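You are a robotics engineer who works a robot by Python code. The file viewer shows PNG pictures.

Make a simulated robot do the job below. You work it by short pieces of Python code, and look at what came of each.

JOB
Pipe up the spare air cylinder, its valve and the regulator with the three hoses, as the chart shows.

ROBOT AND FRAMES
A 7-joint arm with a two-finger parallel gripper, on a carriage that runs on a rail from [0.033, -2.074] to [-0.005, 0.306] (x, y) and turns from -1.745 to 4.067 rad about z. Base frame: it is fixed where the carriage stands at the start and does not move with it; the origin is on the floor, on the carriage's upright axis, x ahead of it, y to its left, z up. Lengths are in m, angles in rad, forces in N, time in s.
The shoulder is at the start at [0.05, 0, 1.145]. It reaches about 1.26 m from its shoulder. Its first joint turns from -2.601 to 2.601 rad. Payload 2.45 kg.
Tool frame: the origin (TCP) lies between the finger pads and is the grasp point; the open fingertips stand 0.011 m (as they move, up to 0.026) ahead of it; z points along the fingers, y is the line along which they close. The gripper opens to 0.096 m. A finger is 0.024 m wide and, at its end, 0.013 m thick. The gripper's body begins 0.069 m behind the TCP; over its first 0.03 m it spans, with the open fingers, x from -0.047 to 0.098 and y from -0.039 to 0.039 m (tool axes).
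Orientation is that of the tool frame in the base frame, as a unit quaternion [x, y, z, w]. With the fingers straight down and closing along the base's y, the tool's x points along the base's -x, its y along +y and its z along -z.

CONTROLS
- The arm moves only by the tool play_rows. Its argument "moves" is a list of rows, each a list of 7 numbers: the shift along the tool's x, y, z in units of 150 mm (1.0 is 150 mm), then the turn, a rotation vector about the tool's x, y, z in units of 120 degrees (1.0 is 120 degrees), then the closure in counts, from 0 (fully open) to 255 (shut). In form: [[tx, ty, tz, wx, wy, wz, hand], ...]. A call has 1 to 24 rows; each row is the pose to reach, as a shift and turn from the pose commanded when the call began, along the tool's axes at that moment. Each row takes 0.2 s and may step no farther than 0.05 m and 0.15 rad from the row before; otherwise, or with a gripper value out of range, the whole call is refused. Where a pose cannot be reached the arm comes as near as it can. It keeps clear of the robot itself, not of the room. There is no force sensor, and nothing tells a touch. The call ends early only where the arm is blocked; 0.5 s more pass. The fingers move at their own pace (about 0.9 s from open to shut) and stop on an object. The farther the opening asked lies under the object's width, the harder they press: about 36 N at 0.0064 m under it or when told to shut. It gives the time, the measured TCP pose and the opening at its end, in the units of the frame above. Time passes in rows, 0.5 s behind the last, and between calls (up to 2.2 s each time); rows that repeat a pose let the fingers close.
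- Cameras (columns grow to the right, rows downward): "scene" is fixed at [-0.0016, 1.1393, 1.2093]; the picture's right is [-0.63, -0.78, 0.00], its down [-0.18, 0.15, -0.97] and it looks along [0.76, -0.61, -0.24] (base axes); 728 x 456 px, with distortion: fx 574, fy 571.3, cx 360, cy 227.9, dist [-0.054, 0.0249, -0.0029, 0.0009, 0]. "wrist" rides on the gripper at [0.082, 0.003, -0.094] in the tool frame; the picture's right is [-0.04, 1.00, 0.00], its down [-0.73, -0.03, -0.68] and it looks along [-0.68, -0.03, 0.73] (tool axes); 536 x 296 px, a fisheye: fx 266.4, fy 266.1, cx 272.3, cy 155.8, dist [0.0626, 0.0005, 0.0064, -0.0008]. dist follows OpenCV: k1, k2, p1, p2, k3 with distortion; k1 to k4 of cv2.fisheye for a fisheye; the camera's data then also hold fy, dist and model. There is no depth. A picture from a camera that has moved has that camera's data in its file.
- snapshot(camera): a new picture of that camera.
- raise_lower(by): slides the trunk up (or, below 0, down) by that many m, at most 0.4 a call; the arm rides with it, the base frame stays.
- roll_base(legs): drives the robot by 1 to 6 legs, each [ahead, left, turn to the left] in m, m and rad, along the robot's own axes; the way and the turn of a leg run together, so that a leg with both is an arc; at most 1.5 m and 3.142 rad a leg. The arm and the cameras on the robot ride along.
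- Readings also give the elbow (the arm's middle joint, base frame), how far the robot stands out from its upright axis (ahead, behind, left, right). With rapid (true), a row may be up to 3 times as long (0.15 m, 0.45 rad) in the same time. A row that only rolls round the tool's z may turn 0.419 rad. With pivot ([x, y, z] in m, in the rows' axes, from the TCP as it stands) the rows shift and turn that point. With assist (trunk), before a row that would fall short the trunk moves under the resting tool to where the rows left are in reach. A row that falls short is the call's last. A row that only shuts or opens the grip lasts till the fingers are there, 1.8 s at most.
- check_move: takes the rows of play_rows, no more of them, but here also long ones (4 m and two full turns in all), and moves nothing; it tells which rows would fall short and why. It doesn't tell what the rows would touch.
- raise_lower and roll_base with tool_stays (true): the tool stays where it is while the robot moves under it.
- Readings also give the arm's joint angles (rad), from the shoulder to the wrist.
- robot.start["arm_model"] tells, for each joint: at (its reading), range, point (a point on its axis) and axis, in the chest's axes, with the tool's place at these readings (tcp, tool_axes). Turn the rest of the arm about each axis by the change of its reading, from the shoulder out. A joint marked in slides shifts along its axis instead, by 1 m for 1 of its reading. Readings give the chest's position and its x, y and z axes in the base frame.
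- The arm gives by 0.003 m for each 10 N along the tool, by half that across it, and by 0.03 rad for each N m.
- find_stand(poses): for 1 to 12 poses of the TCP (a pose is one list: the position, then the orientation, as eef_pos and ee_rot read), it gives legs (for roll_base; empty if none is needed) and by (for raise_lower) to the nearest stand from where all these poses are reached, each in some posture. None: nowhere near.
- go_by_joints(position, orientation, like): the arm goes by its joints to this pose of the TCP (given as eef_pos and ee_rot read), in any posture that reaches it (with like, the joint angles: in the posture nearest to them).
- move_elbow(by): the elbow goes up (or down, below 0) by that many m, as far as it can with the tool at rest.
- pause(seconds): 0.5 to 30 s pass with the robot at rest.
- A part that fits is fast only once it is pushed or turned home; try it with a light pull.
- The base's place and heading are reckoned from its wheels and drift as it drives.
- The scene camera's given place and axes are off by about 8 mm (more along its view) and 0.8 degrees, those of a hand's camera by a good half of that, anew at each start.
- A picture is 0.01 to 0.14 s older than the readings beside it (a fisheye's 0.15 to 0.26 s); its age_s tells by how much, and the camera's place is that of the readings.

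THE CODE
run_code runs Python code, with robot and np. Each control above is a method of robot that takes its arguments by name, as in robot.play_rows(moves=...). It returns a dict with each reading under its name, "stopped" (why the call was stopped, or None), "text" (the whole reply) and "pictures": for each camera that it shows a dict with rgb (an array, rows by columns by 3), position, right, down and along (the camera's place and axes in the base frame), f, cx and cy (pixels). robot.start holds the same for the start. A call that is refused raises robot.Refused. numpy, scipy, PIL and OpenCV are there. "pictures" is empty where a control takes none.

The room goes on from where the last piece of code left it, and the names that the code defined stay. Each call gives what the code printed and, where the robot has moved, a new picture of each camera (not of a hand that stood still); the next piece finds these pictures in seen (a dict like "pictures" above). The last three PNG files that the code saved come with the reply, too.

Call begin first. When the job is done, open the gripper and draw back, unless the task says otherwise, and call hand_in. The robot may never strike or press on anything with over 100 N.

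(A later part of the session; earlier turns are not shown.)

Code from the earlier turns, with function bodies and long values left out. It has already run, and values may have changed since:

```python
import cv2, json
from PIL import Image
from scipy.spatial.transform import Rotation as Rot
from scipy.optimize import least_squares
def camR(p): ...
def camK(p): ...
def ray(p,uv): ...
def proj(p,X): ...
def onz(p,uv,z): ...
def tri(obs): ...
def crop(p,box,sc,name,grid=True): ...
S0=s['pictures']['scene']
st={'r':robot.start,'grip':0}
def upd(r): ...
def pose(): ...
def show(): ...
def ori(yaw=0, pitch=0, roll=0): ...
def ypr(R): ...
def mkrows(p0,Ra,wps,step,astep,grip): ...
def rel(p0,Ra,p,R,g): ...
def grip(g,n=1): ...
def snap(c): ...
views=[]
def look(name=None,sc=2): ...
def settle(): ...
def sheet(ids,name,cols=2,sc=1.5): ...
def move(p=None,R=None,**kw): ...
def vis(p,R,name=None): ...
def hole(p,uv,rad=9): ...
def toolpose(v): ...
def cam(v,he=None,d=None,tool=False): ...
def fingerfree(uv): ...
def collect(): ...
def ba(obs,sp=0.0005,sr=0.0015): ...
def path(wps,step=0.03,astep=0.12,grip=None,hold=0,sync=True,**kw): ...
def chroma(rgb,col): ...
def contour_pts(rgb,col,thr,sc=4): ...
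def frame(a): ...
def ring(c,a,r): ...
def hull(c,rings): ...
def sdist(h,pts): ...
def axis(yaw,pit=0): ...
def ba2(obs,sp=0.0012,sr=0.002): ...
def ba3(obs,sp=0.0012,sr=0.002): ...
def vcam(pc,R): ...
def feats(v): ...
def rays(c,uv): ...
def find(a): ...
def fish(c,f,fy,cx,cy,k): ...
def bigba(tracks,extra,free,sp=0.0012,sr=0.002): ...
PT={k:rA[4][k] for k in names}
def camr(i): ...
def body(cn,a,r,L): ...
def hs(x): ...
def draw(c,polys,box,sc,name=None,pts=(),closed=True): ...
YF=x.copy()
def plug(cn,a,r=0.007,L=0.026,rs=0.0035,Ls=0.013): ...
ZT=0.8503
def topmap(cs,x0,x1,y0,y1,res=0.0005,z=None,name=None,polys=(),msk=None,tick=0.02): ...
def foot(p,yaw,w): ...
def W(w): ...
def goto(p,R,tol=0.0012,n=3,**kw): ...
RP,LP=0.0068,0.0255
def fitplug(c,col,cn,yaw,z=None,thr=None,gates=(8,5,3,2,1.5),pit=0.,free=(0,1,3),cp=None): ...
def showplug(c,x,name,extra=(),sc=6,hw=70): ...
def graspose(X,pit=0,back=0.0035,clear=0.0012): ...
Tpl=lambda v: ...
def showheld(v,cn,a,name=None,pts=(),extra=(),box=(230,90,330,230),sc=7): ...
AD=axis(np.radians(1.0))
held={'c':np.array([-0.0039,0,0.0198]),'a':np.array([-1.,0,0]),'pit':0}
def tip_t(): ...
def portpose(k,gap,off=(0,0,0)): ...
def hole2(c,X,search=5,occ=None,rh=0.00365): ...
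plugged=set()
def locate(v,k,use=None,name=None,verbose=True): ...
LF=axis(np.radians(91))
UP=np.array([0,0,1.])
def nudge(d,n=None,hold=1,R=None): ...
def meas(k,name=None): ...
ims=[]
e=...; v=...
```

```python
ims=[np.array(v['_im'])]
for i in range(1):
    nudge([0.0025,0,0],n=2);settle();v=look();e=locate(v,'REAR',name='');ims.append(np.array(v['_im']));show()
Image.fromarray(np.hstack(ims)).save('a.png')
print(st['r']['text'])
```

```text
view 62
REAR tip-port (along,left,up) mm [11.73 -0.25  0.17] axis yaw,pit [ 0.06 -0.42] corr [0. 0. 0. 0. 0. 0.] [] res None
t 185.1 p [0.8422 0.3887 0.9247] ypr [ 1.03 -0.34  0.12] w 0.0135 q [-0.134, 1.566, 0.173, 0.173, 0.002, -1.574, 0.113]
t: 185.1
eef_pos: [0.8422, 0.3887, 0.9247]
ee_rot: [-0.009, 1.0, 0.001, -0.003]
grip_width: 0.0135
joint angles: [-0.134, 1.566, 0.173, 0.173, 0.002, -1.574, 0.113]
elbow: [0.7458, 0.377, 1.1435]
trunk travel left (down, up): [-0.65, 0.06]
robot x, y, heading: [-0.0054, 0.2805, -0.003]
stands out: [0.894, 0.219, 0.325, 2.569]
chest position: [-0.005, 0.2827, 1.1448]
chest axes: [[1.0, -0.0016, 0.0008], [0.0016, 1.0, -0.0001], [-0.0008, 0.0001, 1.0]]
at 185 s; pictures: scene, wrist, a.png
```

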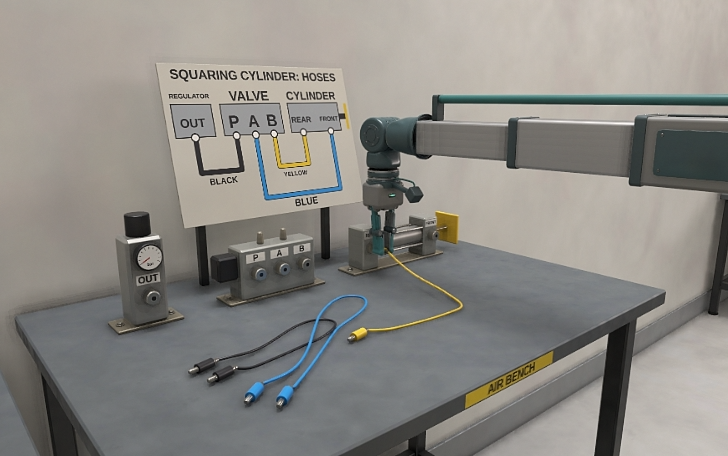

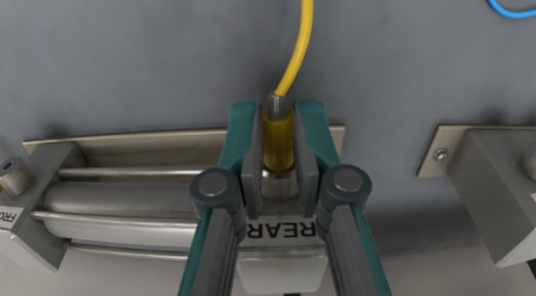

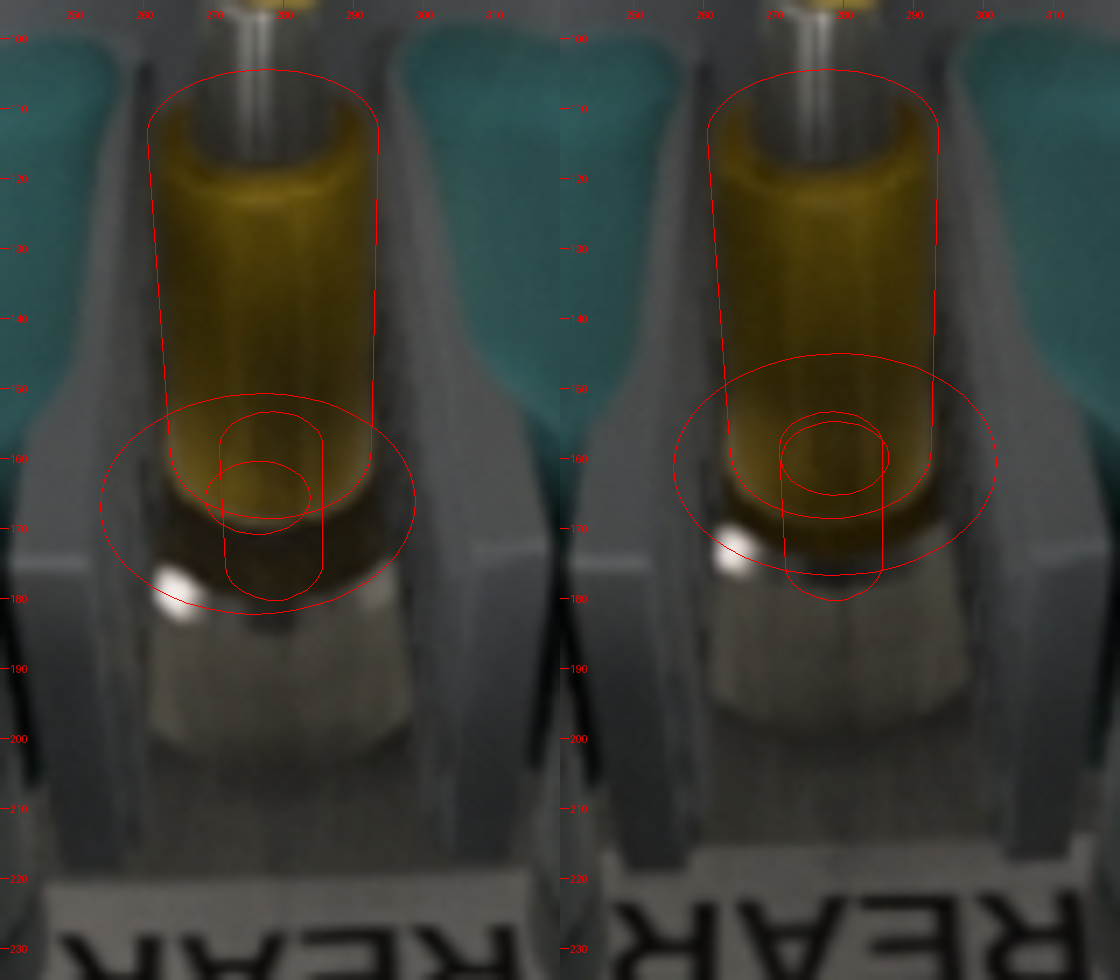

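```python
def rowshift(v0,v1,box=(266,180,292,240),rng=16):
    g0=cv2.cvtColor(v0['rgb'],cv2.COLOR_RGB2GRAY).astype(np.float32);g1=cv2.cvtColor(v1['rgb'],cv2.COLOR_RGB2GRAY).astype(np.float32);s=8
    x0,y0,x1,y1=box;T=cv2.resize(g0[y0:y1,x0:x1],None,fx=s,fy=s,interpolation=cv2.INTER_CUBIC);I=cv2.resize(g1[y0-rng:y1+rng,x0-5:x1+5],None,fx=s,fy=s,interpolation=cv2.INTER_CUBIC)
    m=cv2.matchTemplate(I,T,cv2.TM_CCOEFF_NORMED);_,q,_,l=cv2.minMaxLoc(m);return np.array([l[0]/s-5,l[1]/s-rng,round(q,2)])
def step(d,ref,k):
    nudge(d,n=2);settle();v=look();p,R=toolpose(v);e=p+R.apply(tip_t())-PT[k]
    print('cmd',np.array(d)*1000,'read',np.array([e@AD,e@LF,e[2]]).round(4)*1000,ypr(R),'port px',rowshift(ref,v),'plug px',rowshift(ref,v,(266,100,290,150),6),'w',v['w']);return v
ref=v
v=step([0.0015,0,0],ref,'REAR')
v=step([-0.004,0,0],ref,'REAR')
v=step([-0.002,0,0],ref,'REAR')
```

```text
view 63
cmd [1.5 0.  0. ] read [12.3  0.5  0.8] [ 1.05 -0.59  0.05] port px [0. 0. 1.] plug px [ 0.   -0.5   0.98] w 0.0135
view 64
cmd [-4.  0.  0.] read [11.9  0.4  0.8] [ 0.99 -0.35  0.05] port px [0. 0. 1.] plug px [ 0.   -0.25  0.99] w 0.0135
view 65
cmd [-2.  0.  0.] read [11.8  0.2  0.9] [ 1.01 -0.14  0.07] port px [0. 0. 1.] plug px [ 0.   -0.25  0.99] w 0.0135
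at 189 s; pictures: scene, wrist
```

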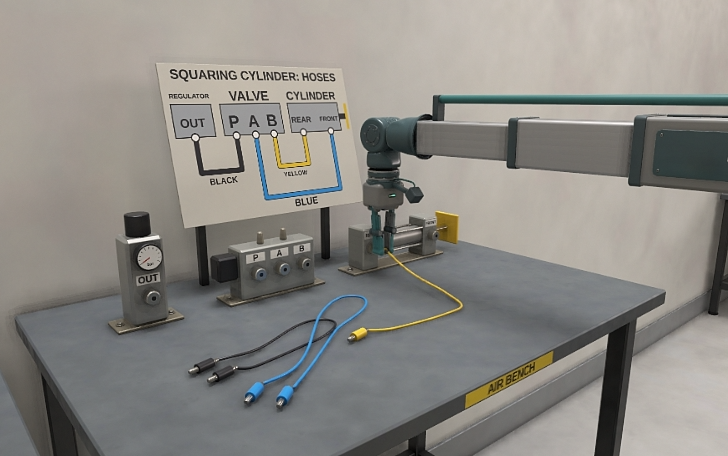

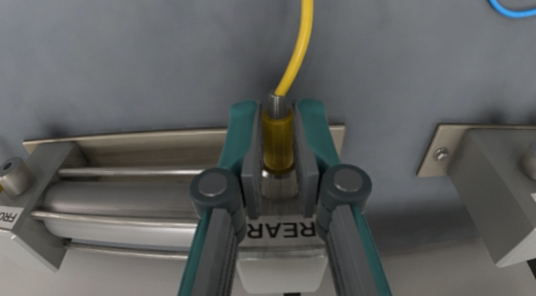

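```python
v=step([-0.002,0,0],ref,'REAR');print(st['r']['chest axes'])
v=step([0.0025,0,0],ref,'REAR');print(st['r']['chest axes'])
```

```text
view 66
cmd [-2.  0.  0.] read [12.2  0.6  0.5] [1.01 0.2  0.15] port px [0.125 0.    1.   ] plug px [ 0.   -0.5   0.98] w 0.0135
[[1.0, -0.0016, -0.0002], [0.0016, 1.0, -0.0002], [0.0002, 0.0002, 1.0]]
view 67
cmd [2.5 0.  0. ] read [12.1  0.6  0.4] [1.01 0.13 0.15] port px [0.125 0.125 1.   ] plug px [ 0.    -0.375  0.98 ] w 0.0135
[[1.0, -0.0016, 0.0002], [0.0016, 1.0, -0.0002], [-0.0002, 0.0002, 1.0]]
at 192 s; pictures: scene, wrist
```

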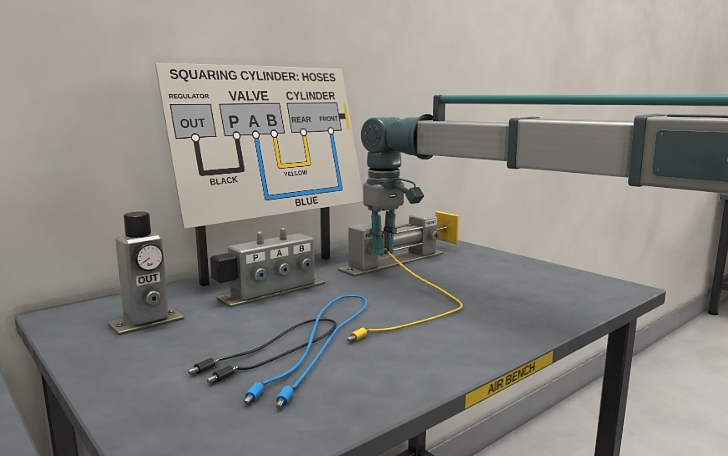

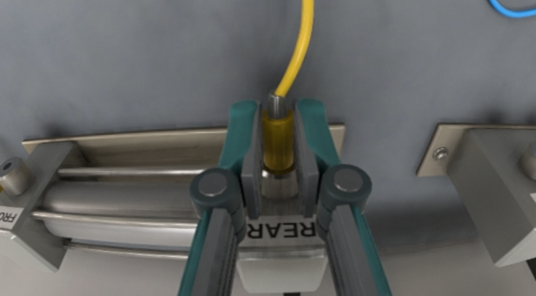

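```python
def release():
    grip(W(0.030),2);p,R=pose();move(p+[-0.004,0,0.0],step=0.004);path([(p-R.apply([0,0,0.035])+[-0.006,0,0],R),(p+[-0.03,0,0.06],R)],step=0.015)
release();plugged.add('REAR')
grip(W(0.07))
vis([0.80,0.40,0.95],ori(-50,0),'a.png')
```

```text
[0.8  0.4  0.95] [-50.  -0.   0.] err [ 1.   -1.1  -2.2   0.15  0.06 -0.16]
view 68
at 199 s; pictures: scene, wrist, a.png
```

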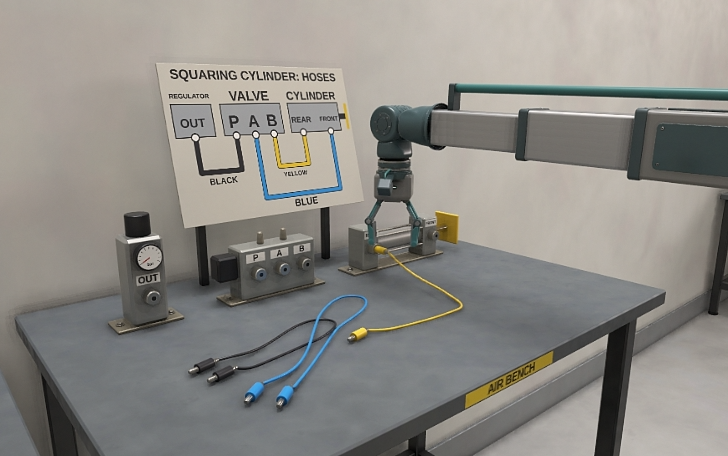

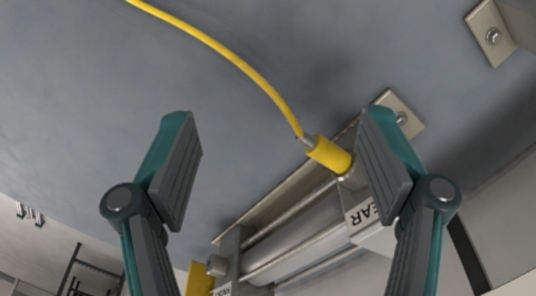

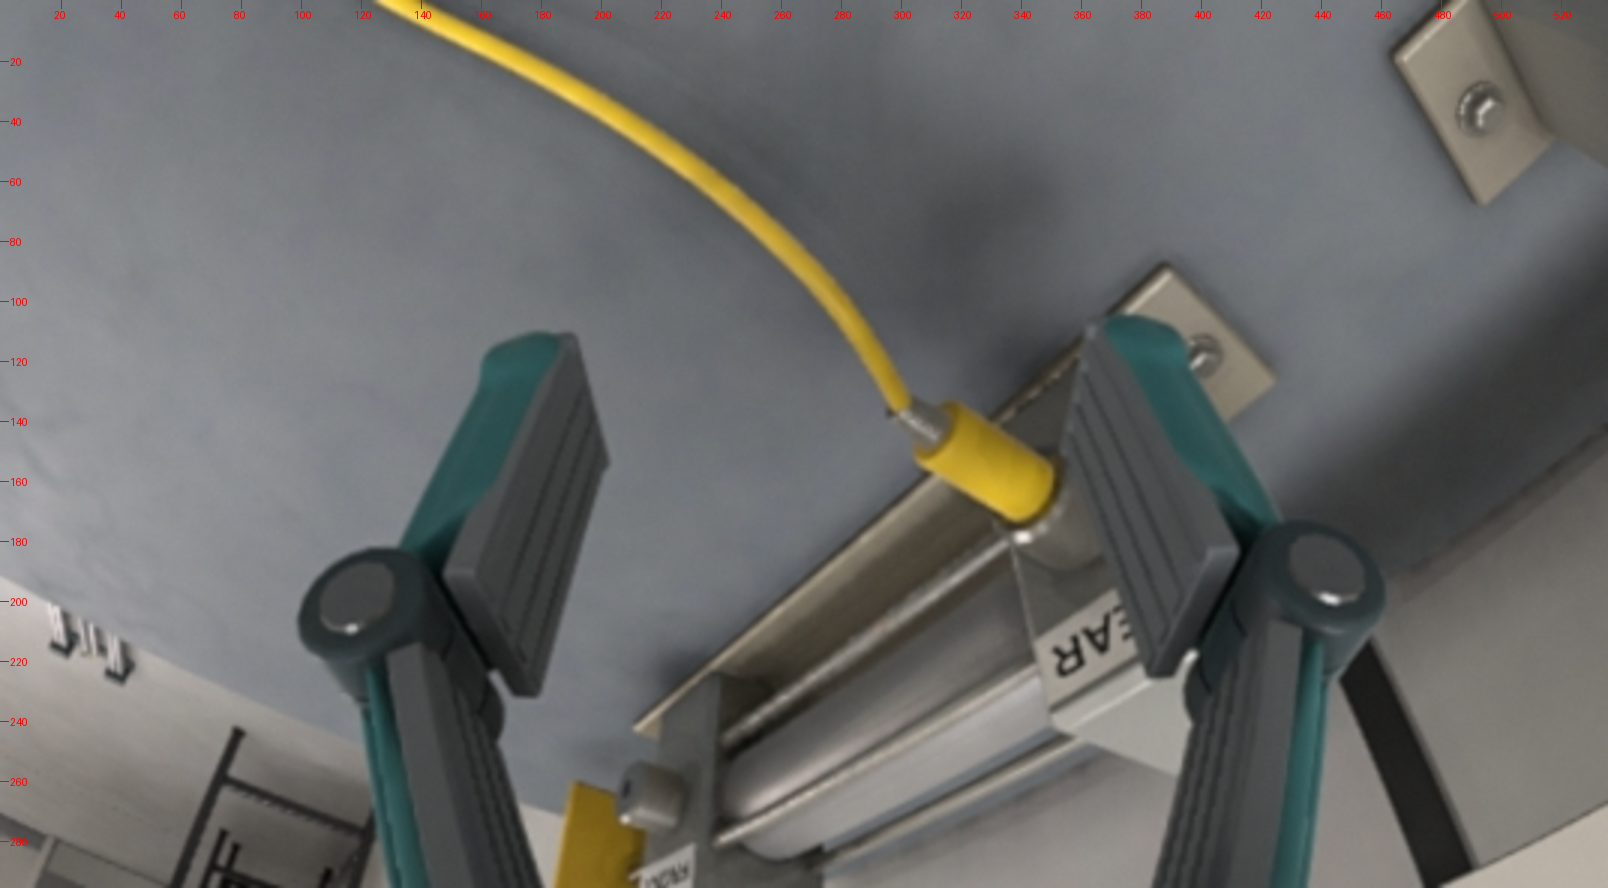

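```python
sc_=snap('scene')
# scene-camera correction from known points
kn=[(PT['OUT'],(154.0,298.3)),(PT['P'],(261.3,274.6)),(PT['A'],(284.5,269.3)),(PT['B'],(307.3,264.5)),(PT['REAR'],(376.5,248.4)),(PT['FRONT'],(436,235)),(YF[:3],(352,329)),(YF[5:8],(363,332.5))]
def scam(x,rgb=None):
    q=dict(S0);M=(Rot.from_rotvec(x[3:])*Rot.from_matrix(camR(S0))).as_matrix();q.update(position=S0['position']+x[:3],right=M[:,0],down=M[:,1],along=M[:,2])
    if rgb is not None:q['rgb']=rgb
    return q
so=least_squares(lambda x:np.r_[np.ravel([(proj(scam(x),P)[0]-u)/0.4 for P,u in kn]),x[:3]/0.015,x[3:]/0.015],np.zeros(6),x_scale=.001);SX=so.x;print(SX,so.fun.round(1))
def scn(): return scam(SX,snap('scene')['rgb'])
S=scn();y2=onz(S,(359.5,334),ZT+.007);print(y2)
topmap([S],0.44,0.9,0.15,0.95,0.0007,name='b.png',tick=0.05)
path([([0.72,0.48,0.97],ori(30))]);vis([y2[0],y2[1]-0.01,0.905],ori(105),'a.png')
```

```text
[-0.0155  0.0002  0.0018 -0.0032 -0.0167 -0.0018] [ 0.   0.5 -0.8 -0.1  0.8 -0.4  0.  -1.   0.5  0.1 -0.5  0.4  0.4  1.7 -0.5 -1.2 -1.   0.   0.1 -0.2 -1.1 -0.1]
[0.622  0.6272 0.8573]
[0.622  0.6172 0.905 ] [105.  -0.   0.] err [-2.96 -0.61  1.1   0.32  0.04 -0.05]
view 69
at 205 s; pictures: scene, wrist, b.png, a.png
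```

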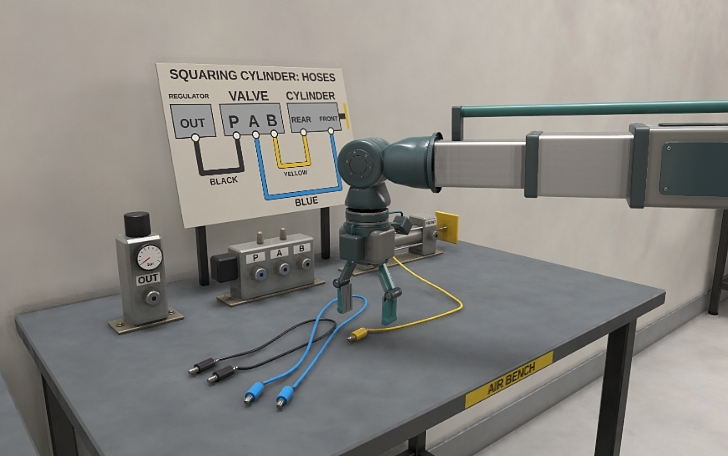

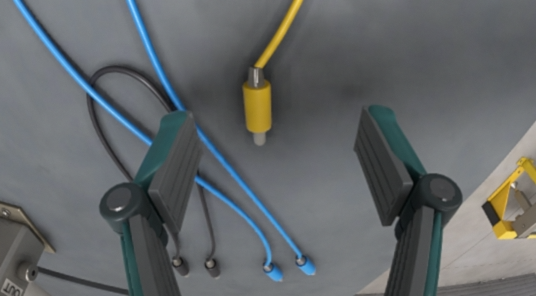

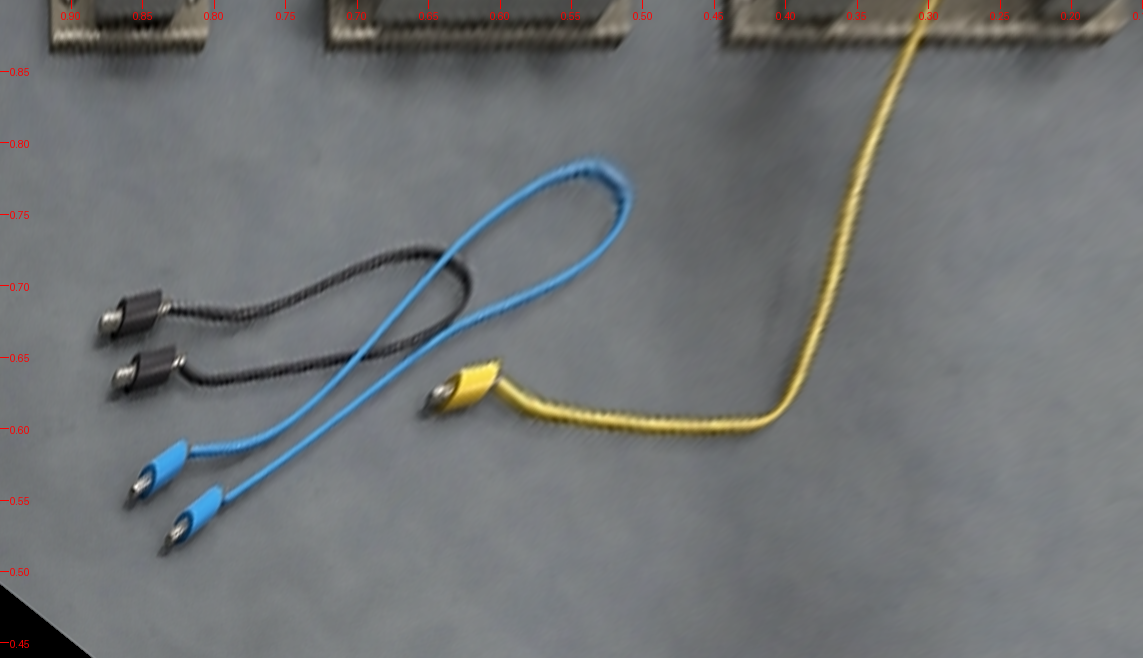

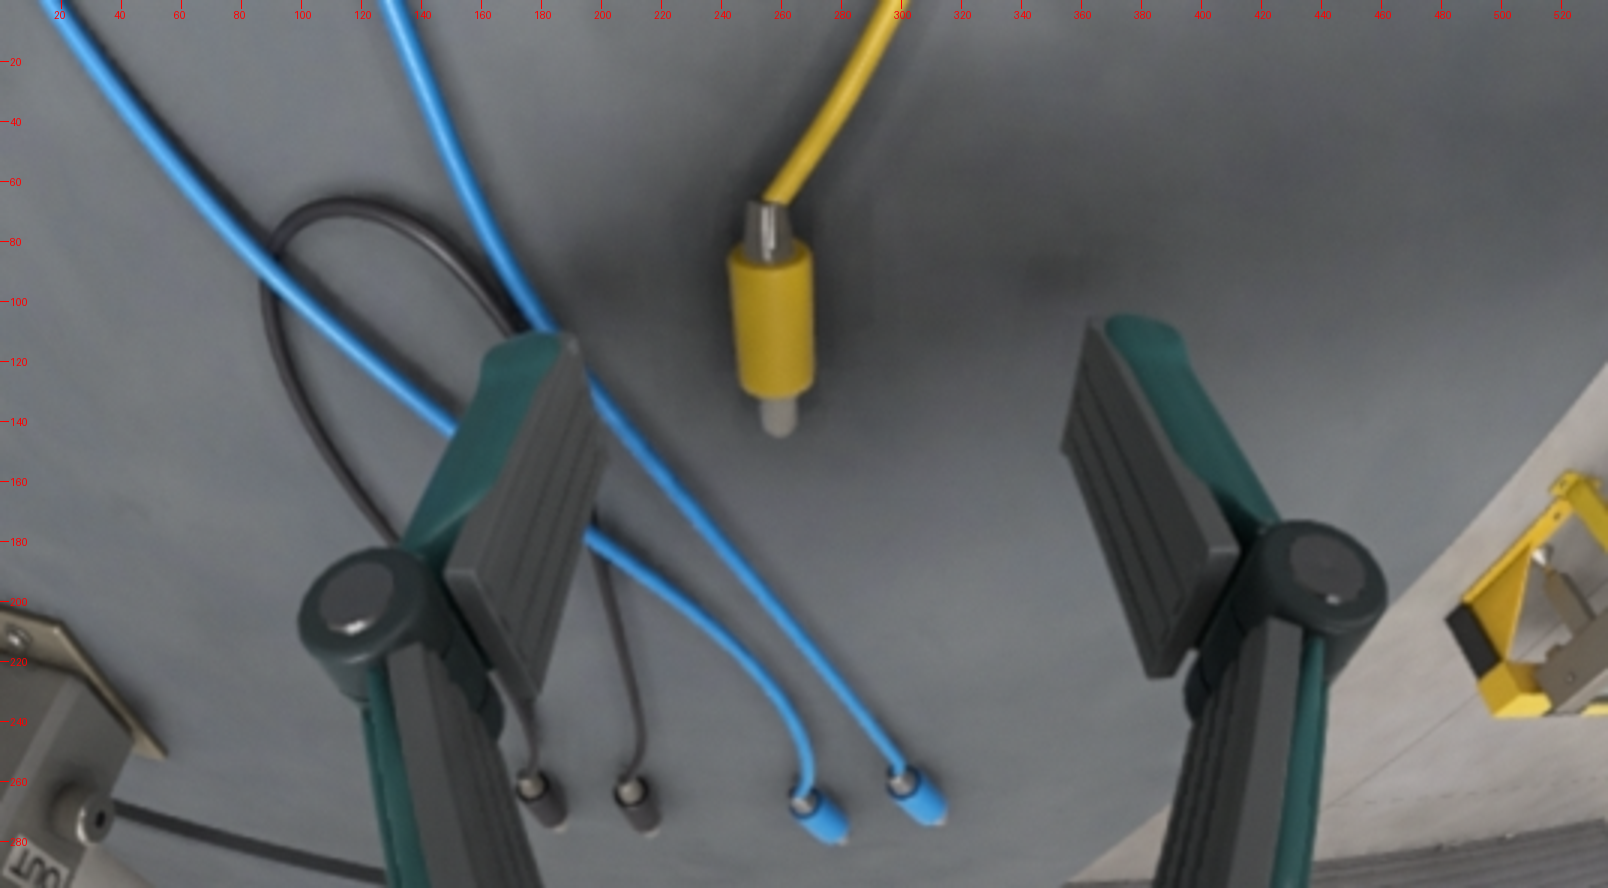

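```python
def approach(col,X,pit=0,w=0.024,thr=None,back=0.0035,clear=0.0012):
    grip(W(w),2)
    p,R=graspose(X,pit,back,clear);goto(p+[0,0,0.018],R);settle();v=look();c=cam(v);X=fitplug(c,col,X[:2],np.degrees(X[3]),gates=(5,3,2,1.5),thr=thr);show()
    A=showplug(c,X,None,sc=5,hw=65)
    p,R=graspose(X,pit,back,clear);goto(p,R,step=0.008);settle();v=look();c=cam(v);show();X2=fitplug(c,col,X[:2],np.degrees(X[3]),gates=(4,2,1.5),thr=thr);B=showplug(c,X2,None,sc=5,hw=65)
    Image.fromarray(np.hstack([A,B])).save('a.png')
    p,R=toolpose(v);g=R.inv().apply(X2[:3]-p);a=R.inv().apply(axis(X2[3]));print('in tool',g,a)
    held.update(c=g*[1,0,1],a=a*[1,0,1]/np.linalg.norm(a*[1,0,1]),pit=pit);return X2
c=cam(views[-1]);X=fitplug(c,'y',onz(c,(257,106),ZT+.007),107)
X=approach('y',X,thr=40)
```

```text
fit [0.6274 0.6244 0.8573] [103.4295   0.    ] n 76 rms 0.29
view 70
fit [0.6272 0.6249 0.8573] [103.7084   0.    ] n 85 rms 0.33
t 208.5 p [0.6281 0.6212 0.8945] ypr [103.24   0.03  -0.41] w 0.0237 q [-0.529, 1.522, 0.106, 0.106, -0.002, -1.515, -1.276]
view 71
t 211.6 p [0.6279 0.6212 0.8761] ypr [103.23   0.27   0.21] w 0.0237 q [-0.527, 1.494, 0.108, 0.108, 0.003, -1.499, -1.276]
fit [0.6269 0.6244 0.8573] [103.4224   0.    ] n 94 rms 0.43
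in tool [-0.0034  0.0003  0.0192] [-1.      0.0028  0.0026]
at 212 s; pictures: scene, wrist, a.png
```

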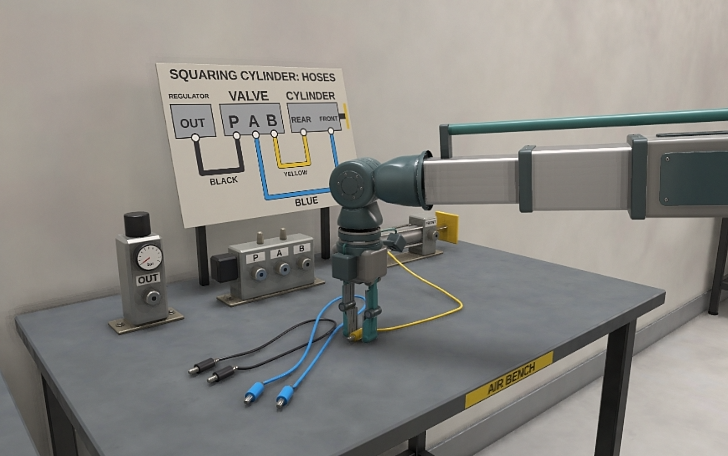

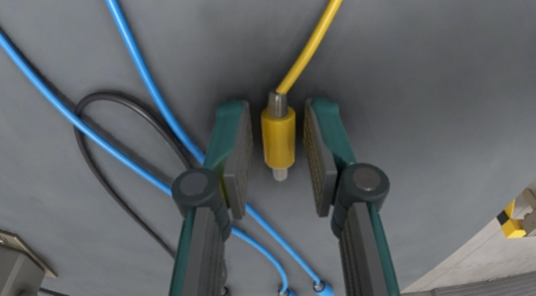

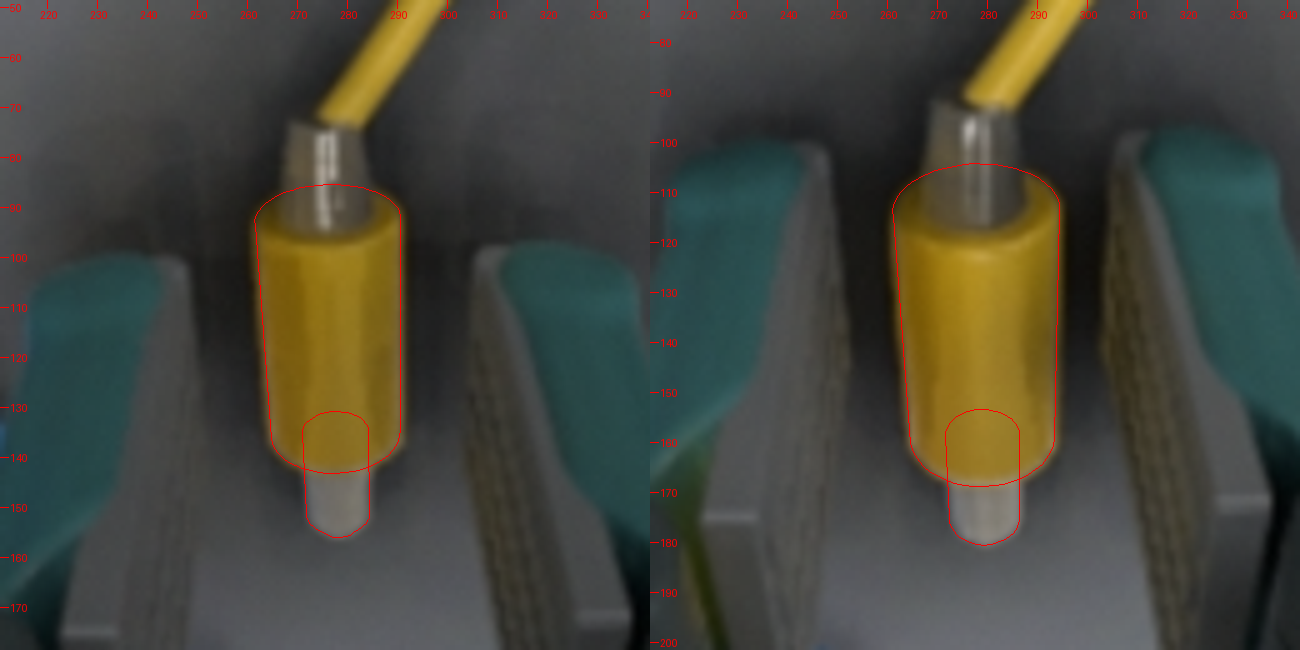

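```python
def closelift(h=0.05):
    grip(W(0.006),1);settle();show();v=look();A=showheld(v,held['c'],held['a'])
    move(pose()[0]+[0,0,h],step=0.012,hold=1);settle();show();v=look();B=showheld(v,held['c'],held['a'])
    Image.fromarray(np.hstack([A,B])).save('a.png')
closelift()
p,R=portpose('B',0.025)
path([([0.68,0.60,0.94],ori(60)),(p+[-0.02,0,0.005],R)],step=0.02,astep=0.1)
goto(p,R);e=meas('B','b.png');show()
```

```text
t 213.2 p [0.6281 0.6219 0.8759] ypr [103.23   0.27   0.21] w 0.0136 q [-0.529, 1.494, 0.108, 0.108, 0.003, -1.499, -1.276]
view 72
t 215.5 p [0.6285 0.6212 0.9255] ypr [103.81  -0.18  -0.14] w 0.014 q [-0.531, 1.567, 0.108, 0.108, -0.005, -1.569, -1.283]
view 73
view 74
B tip-port (along,left,up) mm [-25.65  -0.2   -0.24] axis yaw,pit [-0.03 -0.06] corr [-0.8 -0.2 -0.5  0.3  0.3  0. ] [('B', np.float64(0.86)), ('P', np.float64(0.81))] res 0.3
t 222.3 p [0.8024 0.5631 0.9237] ypr [0.92 0.12 0.23] w 0.014 q [-0.356, 1.566, 0.173, 0.173, 0.002, -1.562, 0.337]
at 222 s; pictures: scene, wrist, a.png, b.png
```

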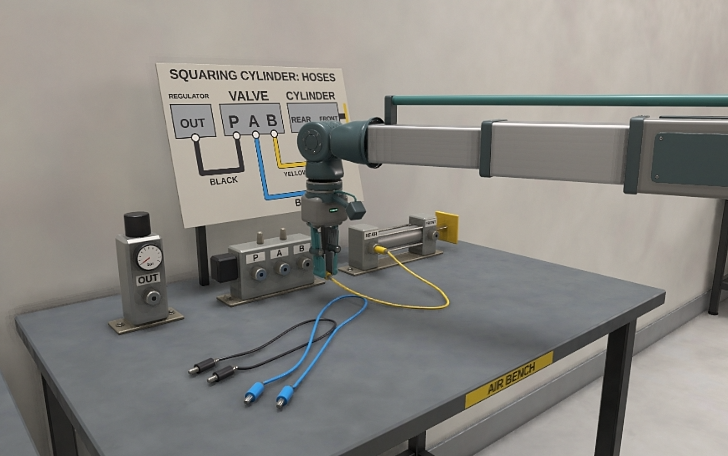

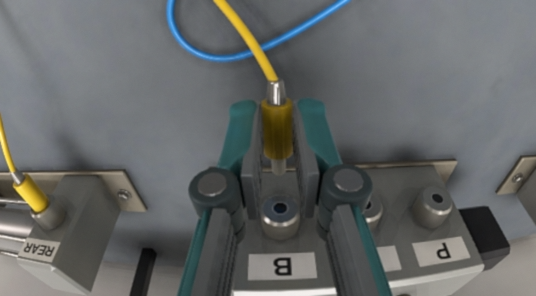

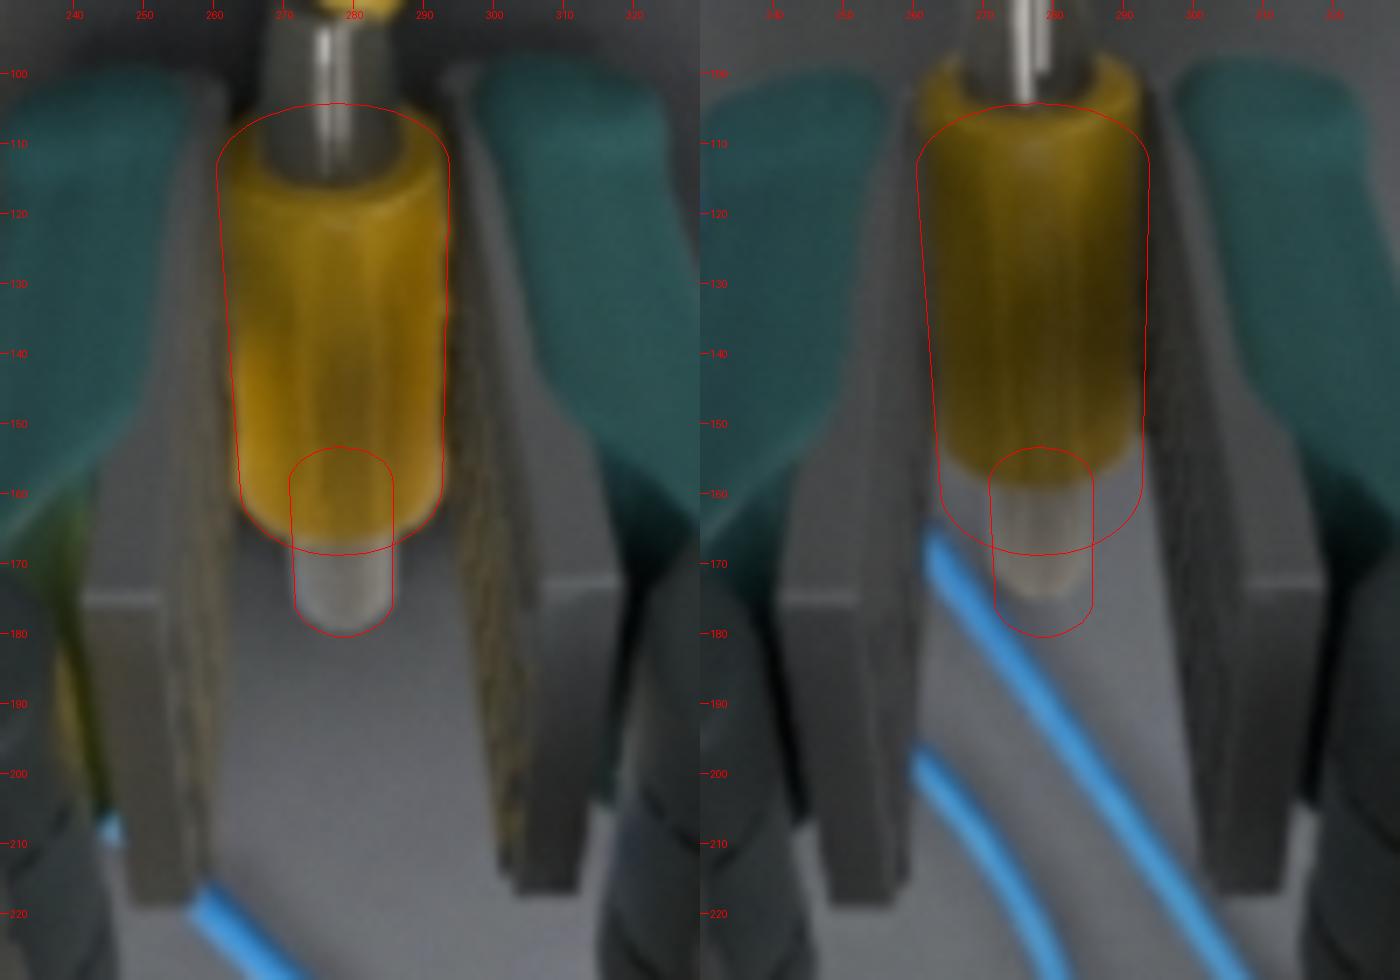

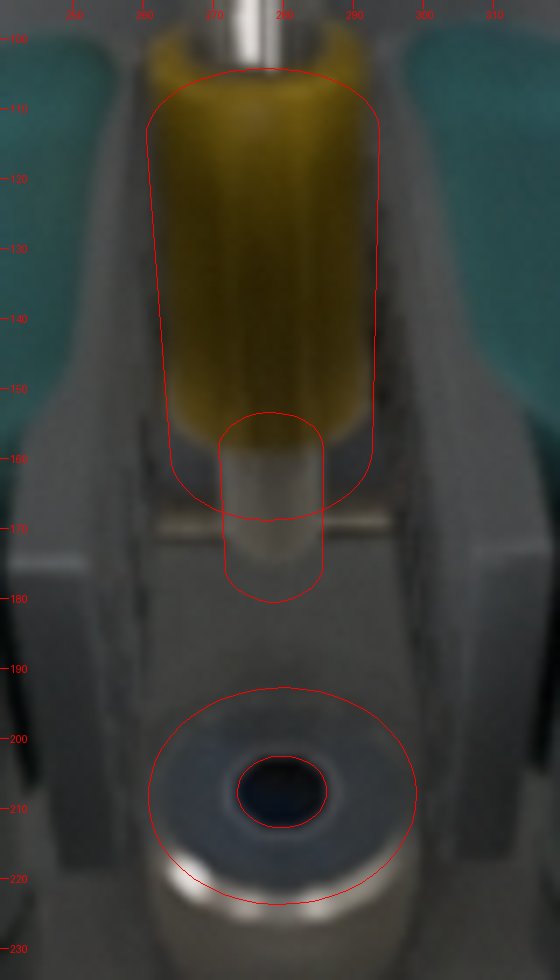

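```python
v=views[73];ct=Tpl(v)
def heldfit(v,col,thr,x0=None):
    ct=Tpl(v);cp=contour_pts(v['rgb'],col,thr)
    x=np.array([held['c'][0],held['c'][2],np.arcsin(held['a'][2])]) if x0 is None else np.array(x0)
    return x
def feat(x):
    cn=np.array([x[0],0,x[1]]);a=np.array([-np.cos(x[2]),0,np.sin(x[2])]);up=np.array([-np.sin(x[2]),0,-np.cos(x[2])])
    P=[cn-a*(LP/2+0.009)+up*0.0,cn-a*LP/2+up*RP,cn+a*LP/2+up*RP]
    u=proj(ct,P)[:,1];tip=max(proj(ct,np.vstack(plug(cn,a,RP,LP)[1]))[:,1]);return np.r_[u,tip]
print(feat([-0.0034,0.0192,0]),feat([-0.0039,0.0198,0]))
for x in ([-0.0034,0.024,0],[-0.002,0.023,-0.1],[0.0,0.021,-0.15],[0.001,0.019,-0.2]):print(x,feat(x))
Image.fromarray(np.hstack([crop(views[i],(245,70,315,195),8,None) for i in (51,72,73)])).save('a.png')
S=scn();crop(S,(300,235,360,300),12,'b.png')
```

```text
[ 93.6946 122.6258 168.7445 180.5667] [ 94.0542 122.772  168.5731 180.3426]
[-0.0034, 0.024, 0] [ 87.8629 115.6891 161.374  173.5763]
[-0.002, 0.023, -0.1] [ 83.6881 111.0789 161.3986 176.3453]
[0.0, 0.021, -0.15] [ 80.589  108.0888 161.5299 178.1006]
[0.001, 0.019, -0.2] [ 79.806  107.236  163.2617 181.2761]
at 222 s; pictures: a.png, b.png
```

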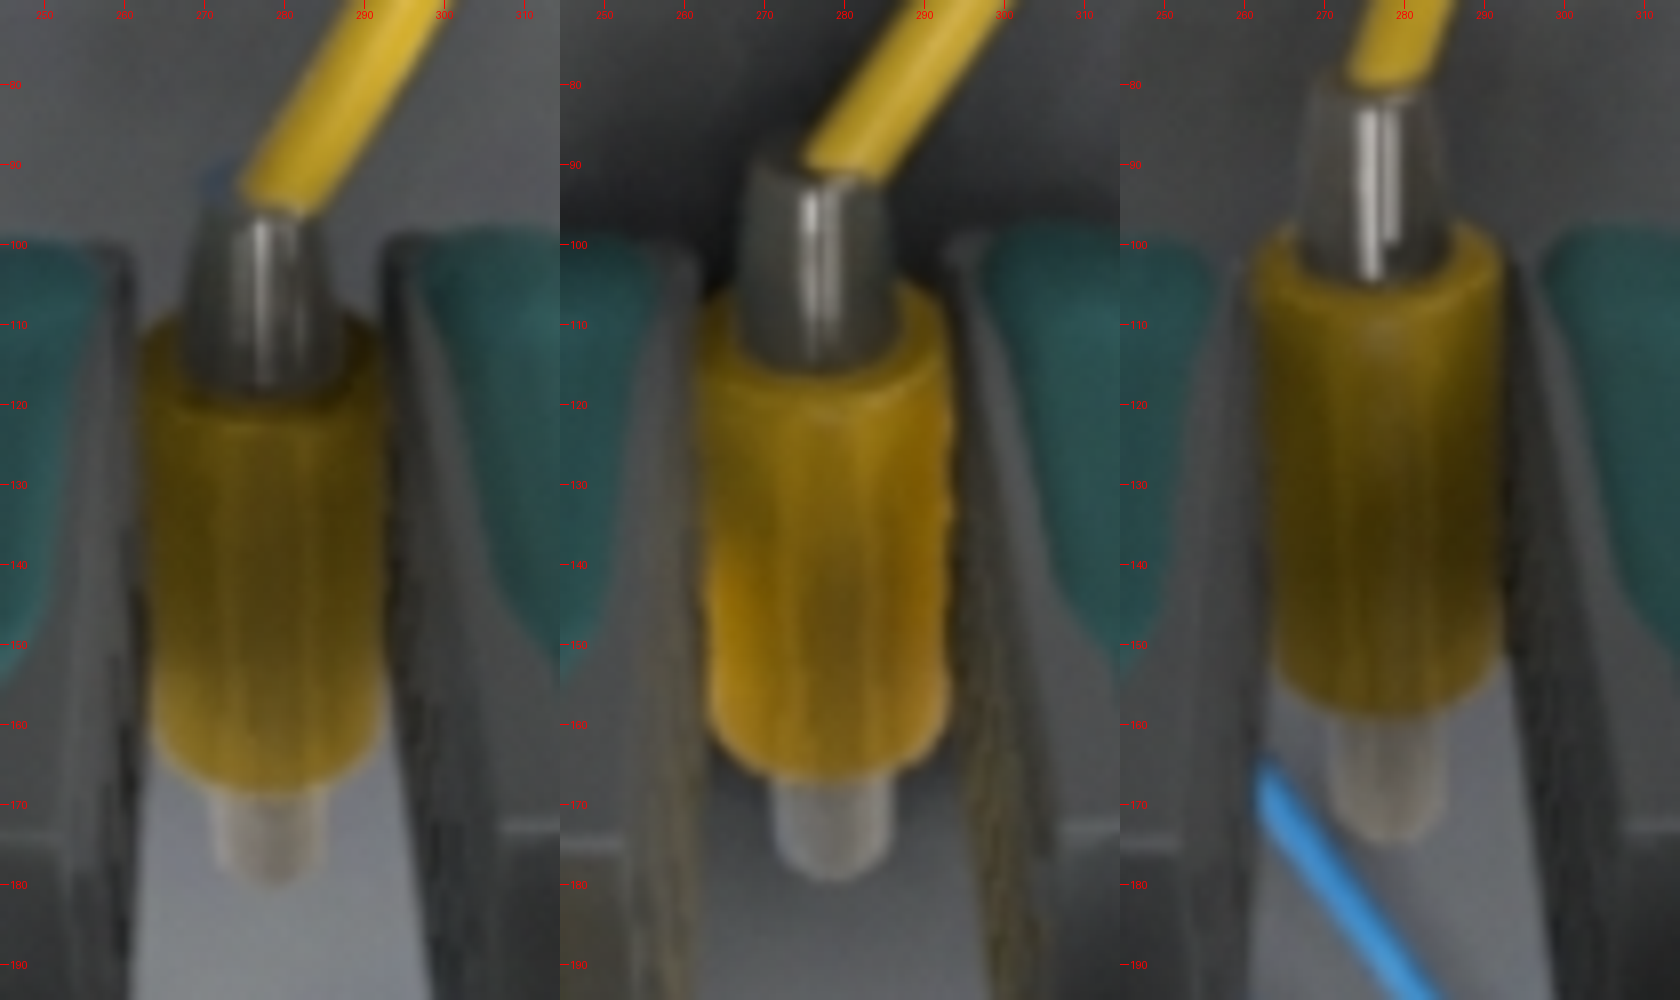

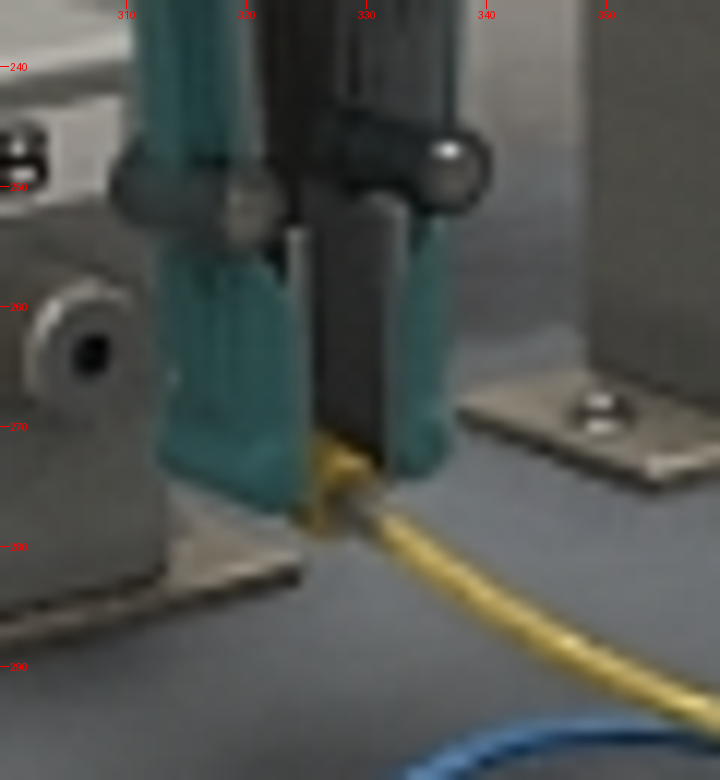

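```python
path([([0.76,0.565,0.935],ori(5)),([0.635,0.565,0.92],ori(65))],step=0.02,astep=0.1)
goto([0.635,0.565,0.885],ori(65),step=0.008);settle();show();look('a.png',2)
grip(W(0.026),2);settle();look('b.png',2)
move([0.635,0.565,0.905],step=0.01,hold=1);settle();v=look();c=cam(v)
X=fitplug(c,'y',(0.636,0.567),65,thr=40);showplug(c,X,'c.png')
```

```text
t 230.1 p [0.6354 0.5629 0.8858] ypr [64.68  0.29 -0.18] w 0.014 q [-0.447, 1.504, 0.098, 0.098, 0.0, -1.499, -0.684]
view 75
view 76
view 77
fit [0.6385 0.5666 0.8573] [66.8578  0.    ] n 84 rms 0.25
at 233 s; pictures: scene, wrist, a.png, b.png, c.png
```

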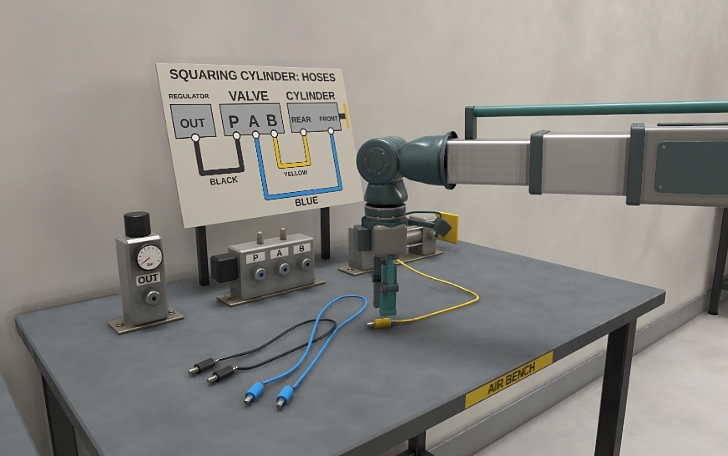

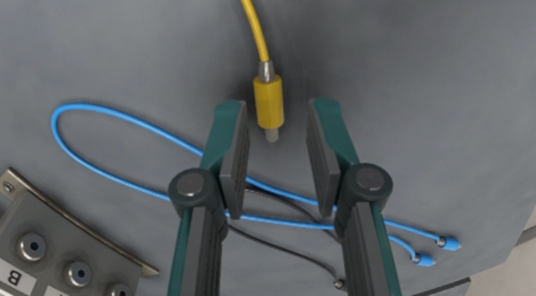

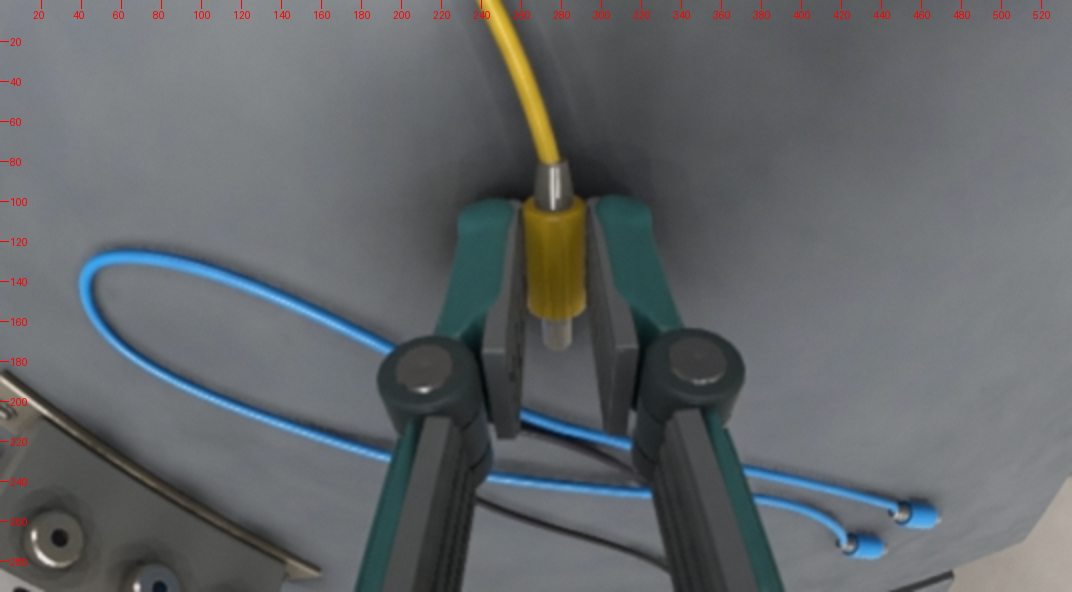

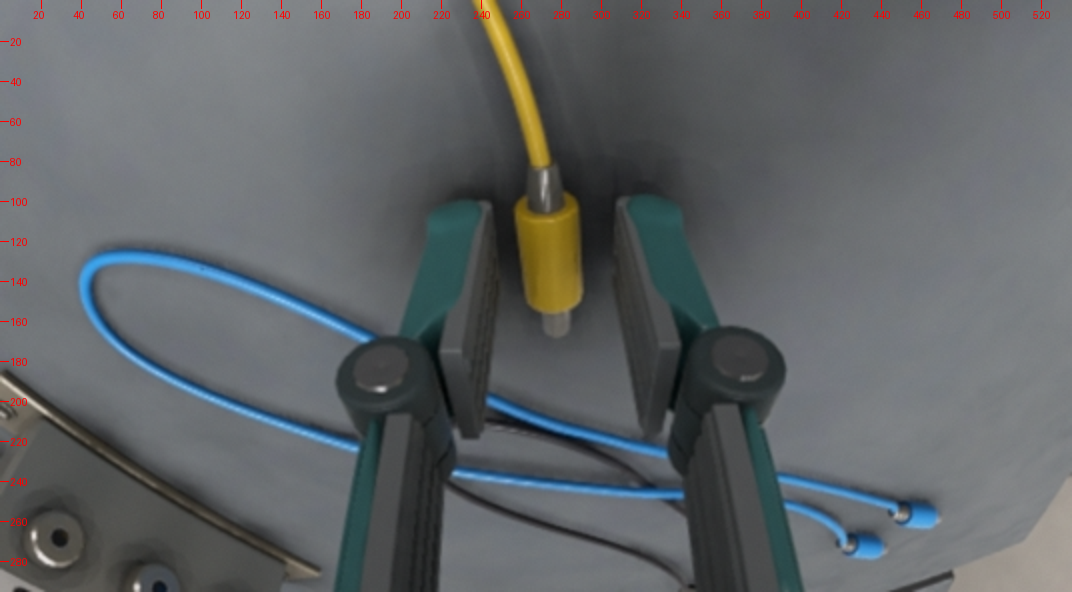

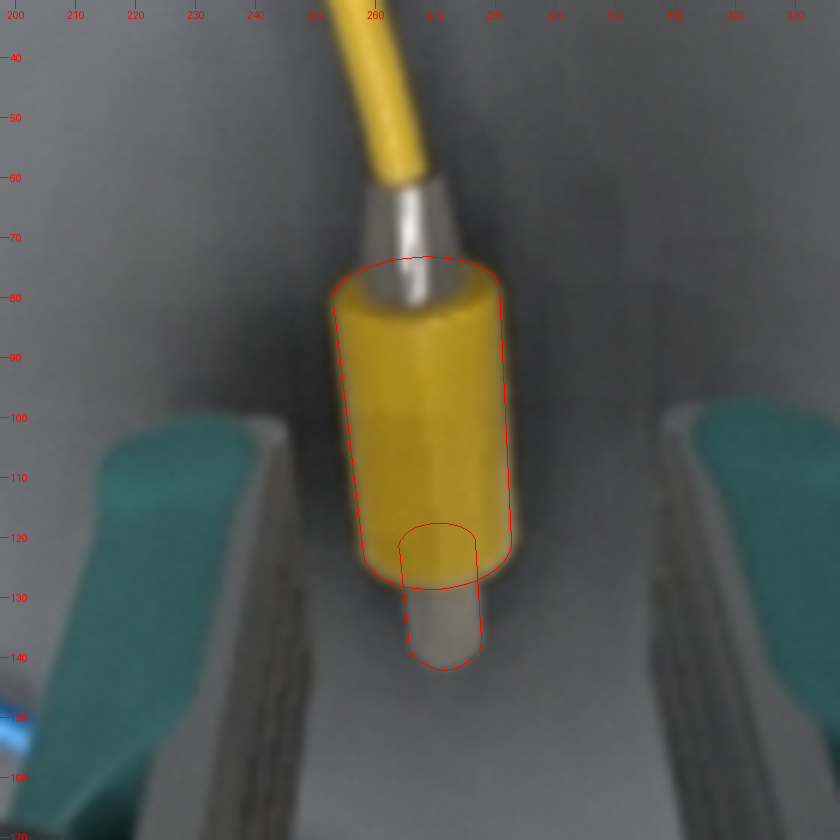

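```python
X=approach('y',X,thr=40,w=0.021,clear=0.0018)
def closelift(h=0.05,g=255):
    v=views[-1];ims=[showheld(v,held['c'],held['a'],box=(240,80,320,200),sc=5)]
    grip(g,1);settle();show();v=look();ims.append(showheld(v,held['c'],held['a'],box=(240,80,320,200),sc=5))
    move(pose()[0]+[0,0,0.008],step=0.003,hold=1);settle();show();v=look();ims.append(showheld(v,held['c'],held['a'],box=(240,80,320,200),sc=5))
    move(pose()[0]+[0,0,h-0.008],step=0.008,hold=1);settle();show();v=look();ims.append(showheld(v,held['c'],held['a'],box=(240,80,320,200),sc=5))
    Image.fromarray(np.hstack(ims)).save('b.png')
closelift()
```

```text
view 78
fit [0.6386 0.5672 0.8573] [67.375  0.   ] n 87 rms 0.27
t 237.2 p [0.6358 0.5636 0.8959] ypr [66.59 -0.19  0.13] w 0.0207 q [-0.445, 1.52, 0.098, 0.098, 0.0, -1.525, -0.717]
view 79
t 240.7 p [0.6374 0.5649 0.878 ] ypr [67.41 -0.19  0.13] w 0.0207 q [-0.447, 1.494, 0.099, 0.099, 0.0, -1.499, -0.733]
fit [0.6384 0.5667 0.8573] [67.1899  0.    ] n 94 rms 0.26
in tool [-0.0029 -0.0002  0.0209] [-1.     -0.0046 -0.0025]
t 242.0 p [0.6373 0.5648 0.8779] ypr [67.57  0.41 -0.  ] w 0.0139 q [-0.445, 1.494, 0.098, 0.098, 0.003, -1.491, -0.735]
view 80
t 243.6 p [0.6374 0.5636 0.8873] ypr [67.57 -0.19  0.13] w 0.0139 q [-0.447, 1.508, 0.099, 0.099, 0.0, -1.511, -0.733]
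view 81
t 246.1 p [0.6383 0.5643 0.9276] ypr [67.57 -0.19  0.13] w 0.0139 q [-0.445, 1.569, 0.098, 0.098, 0.0, -1.574, -0.735]
view 82
at 246 s; pictures: scene, wrist, a.png, b.png
```

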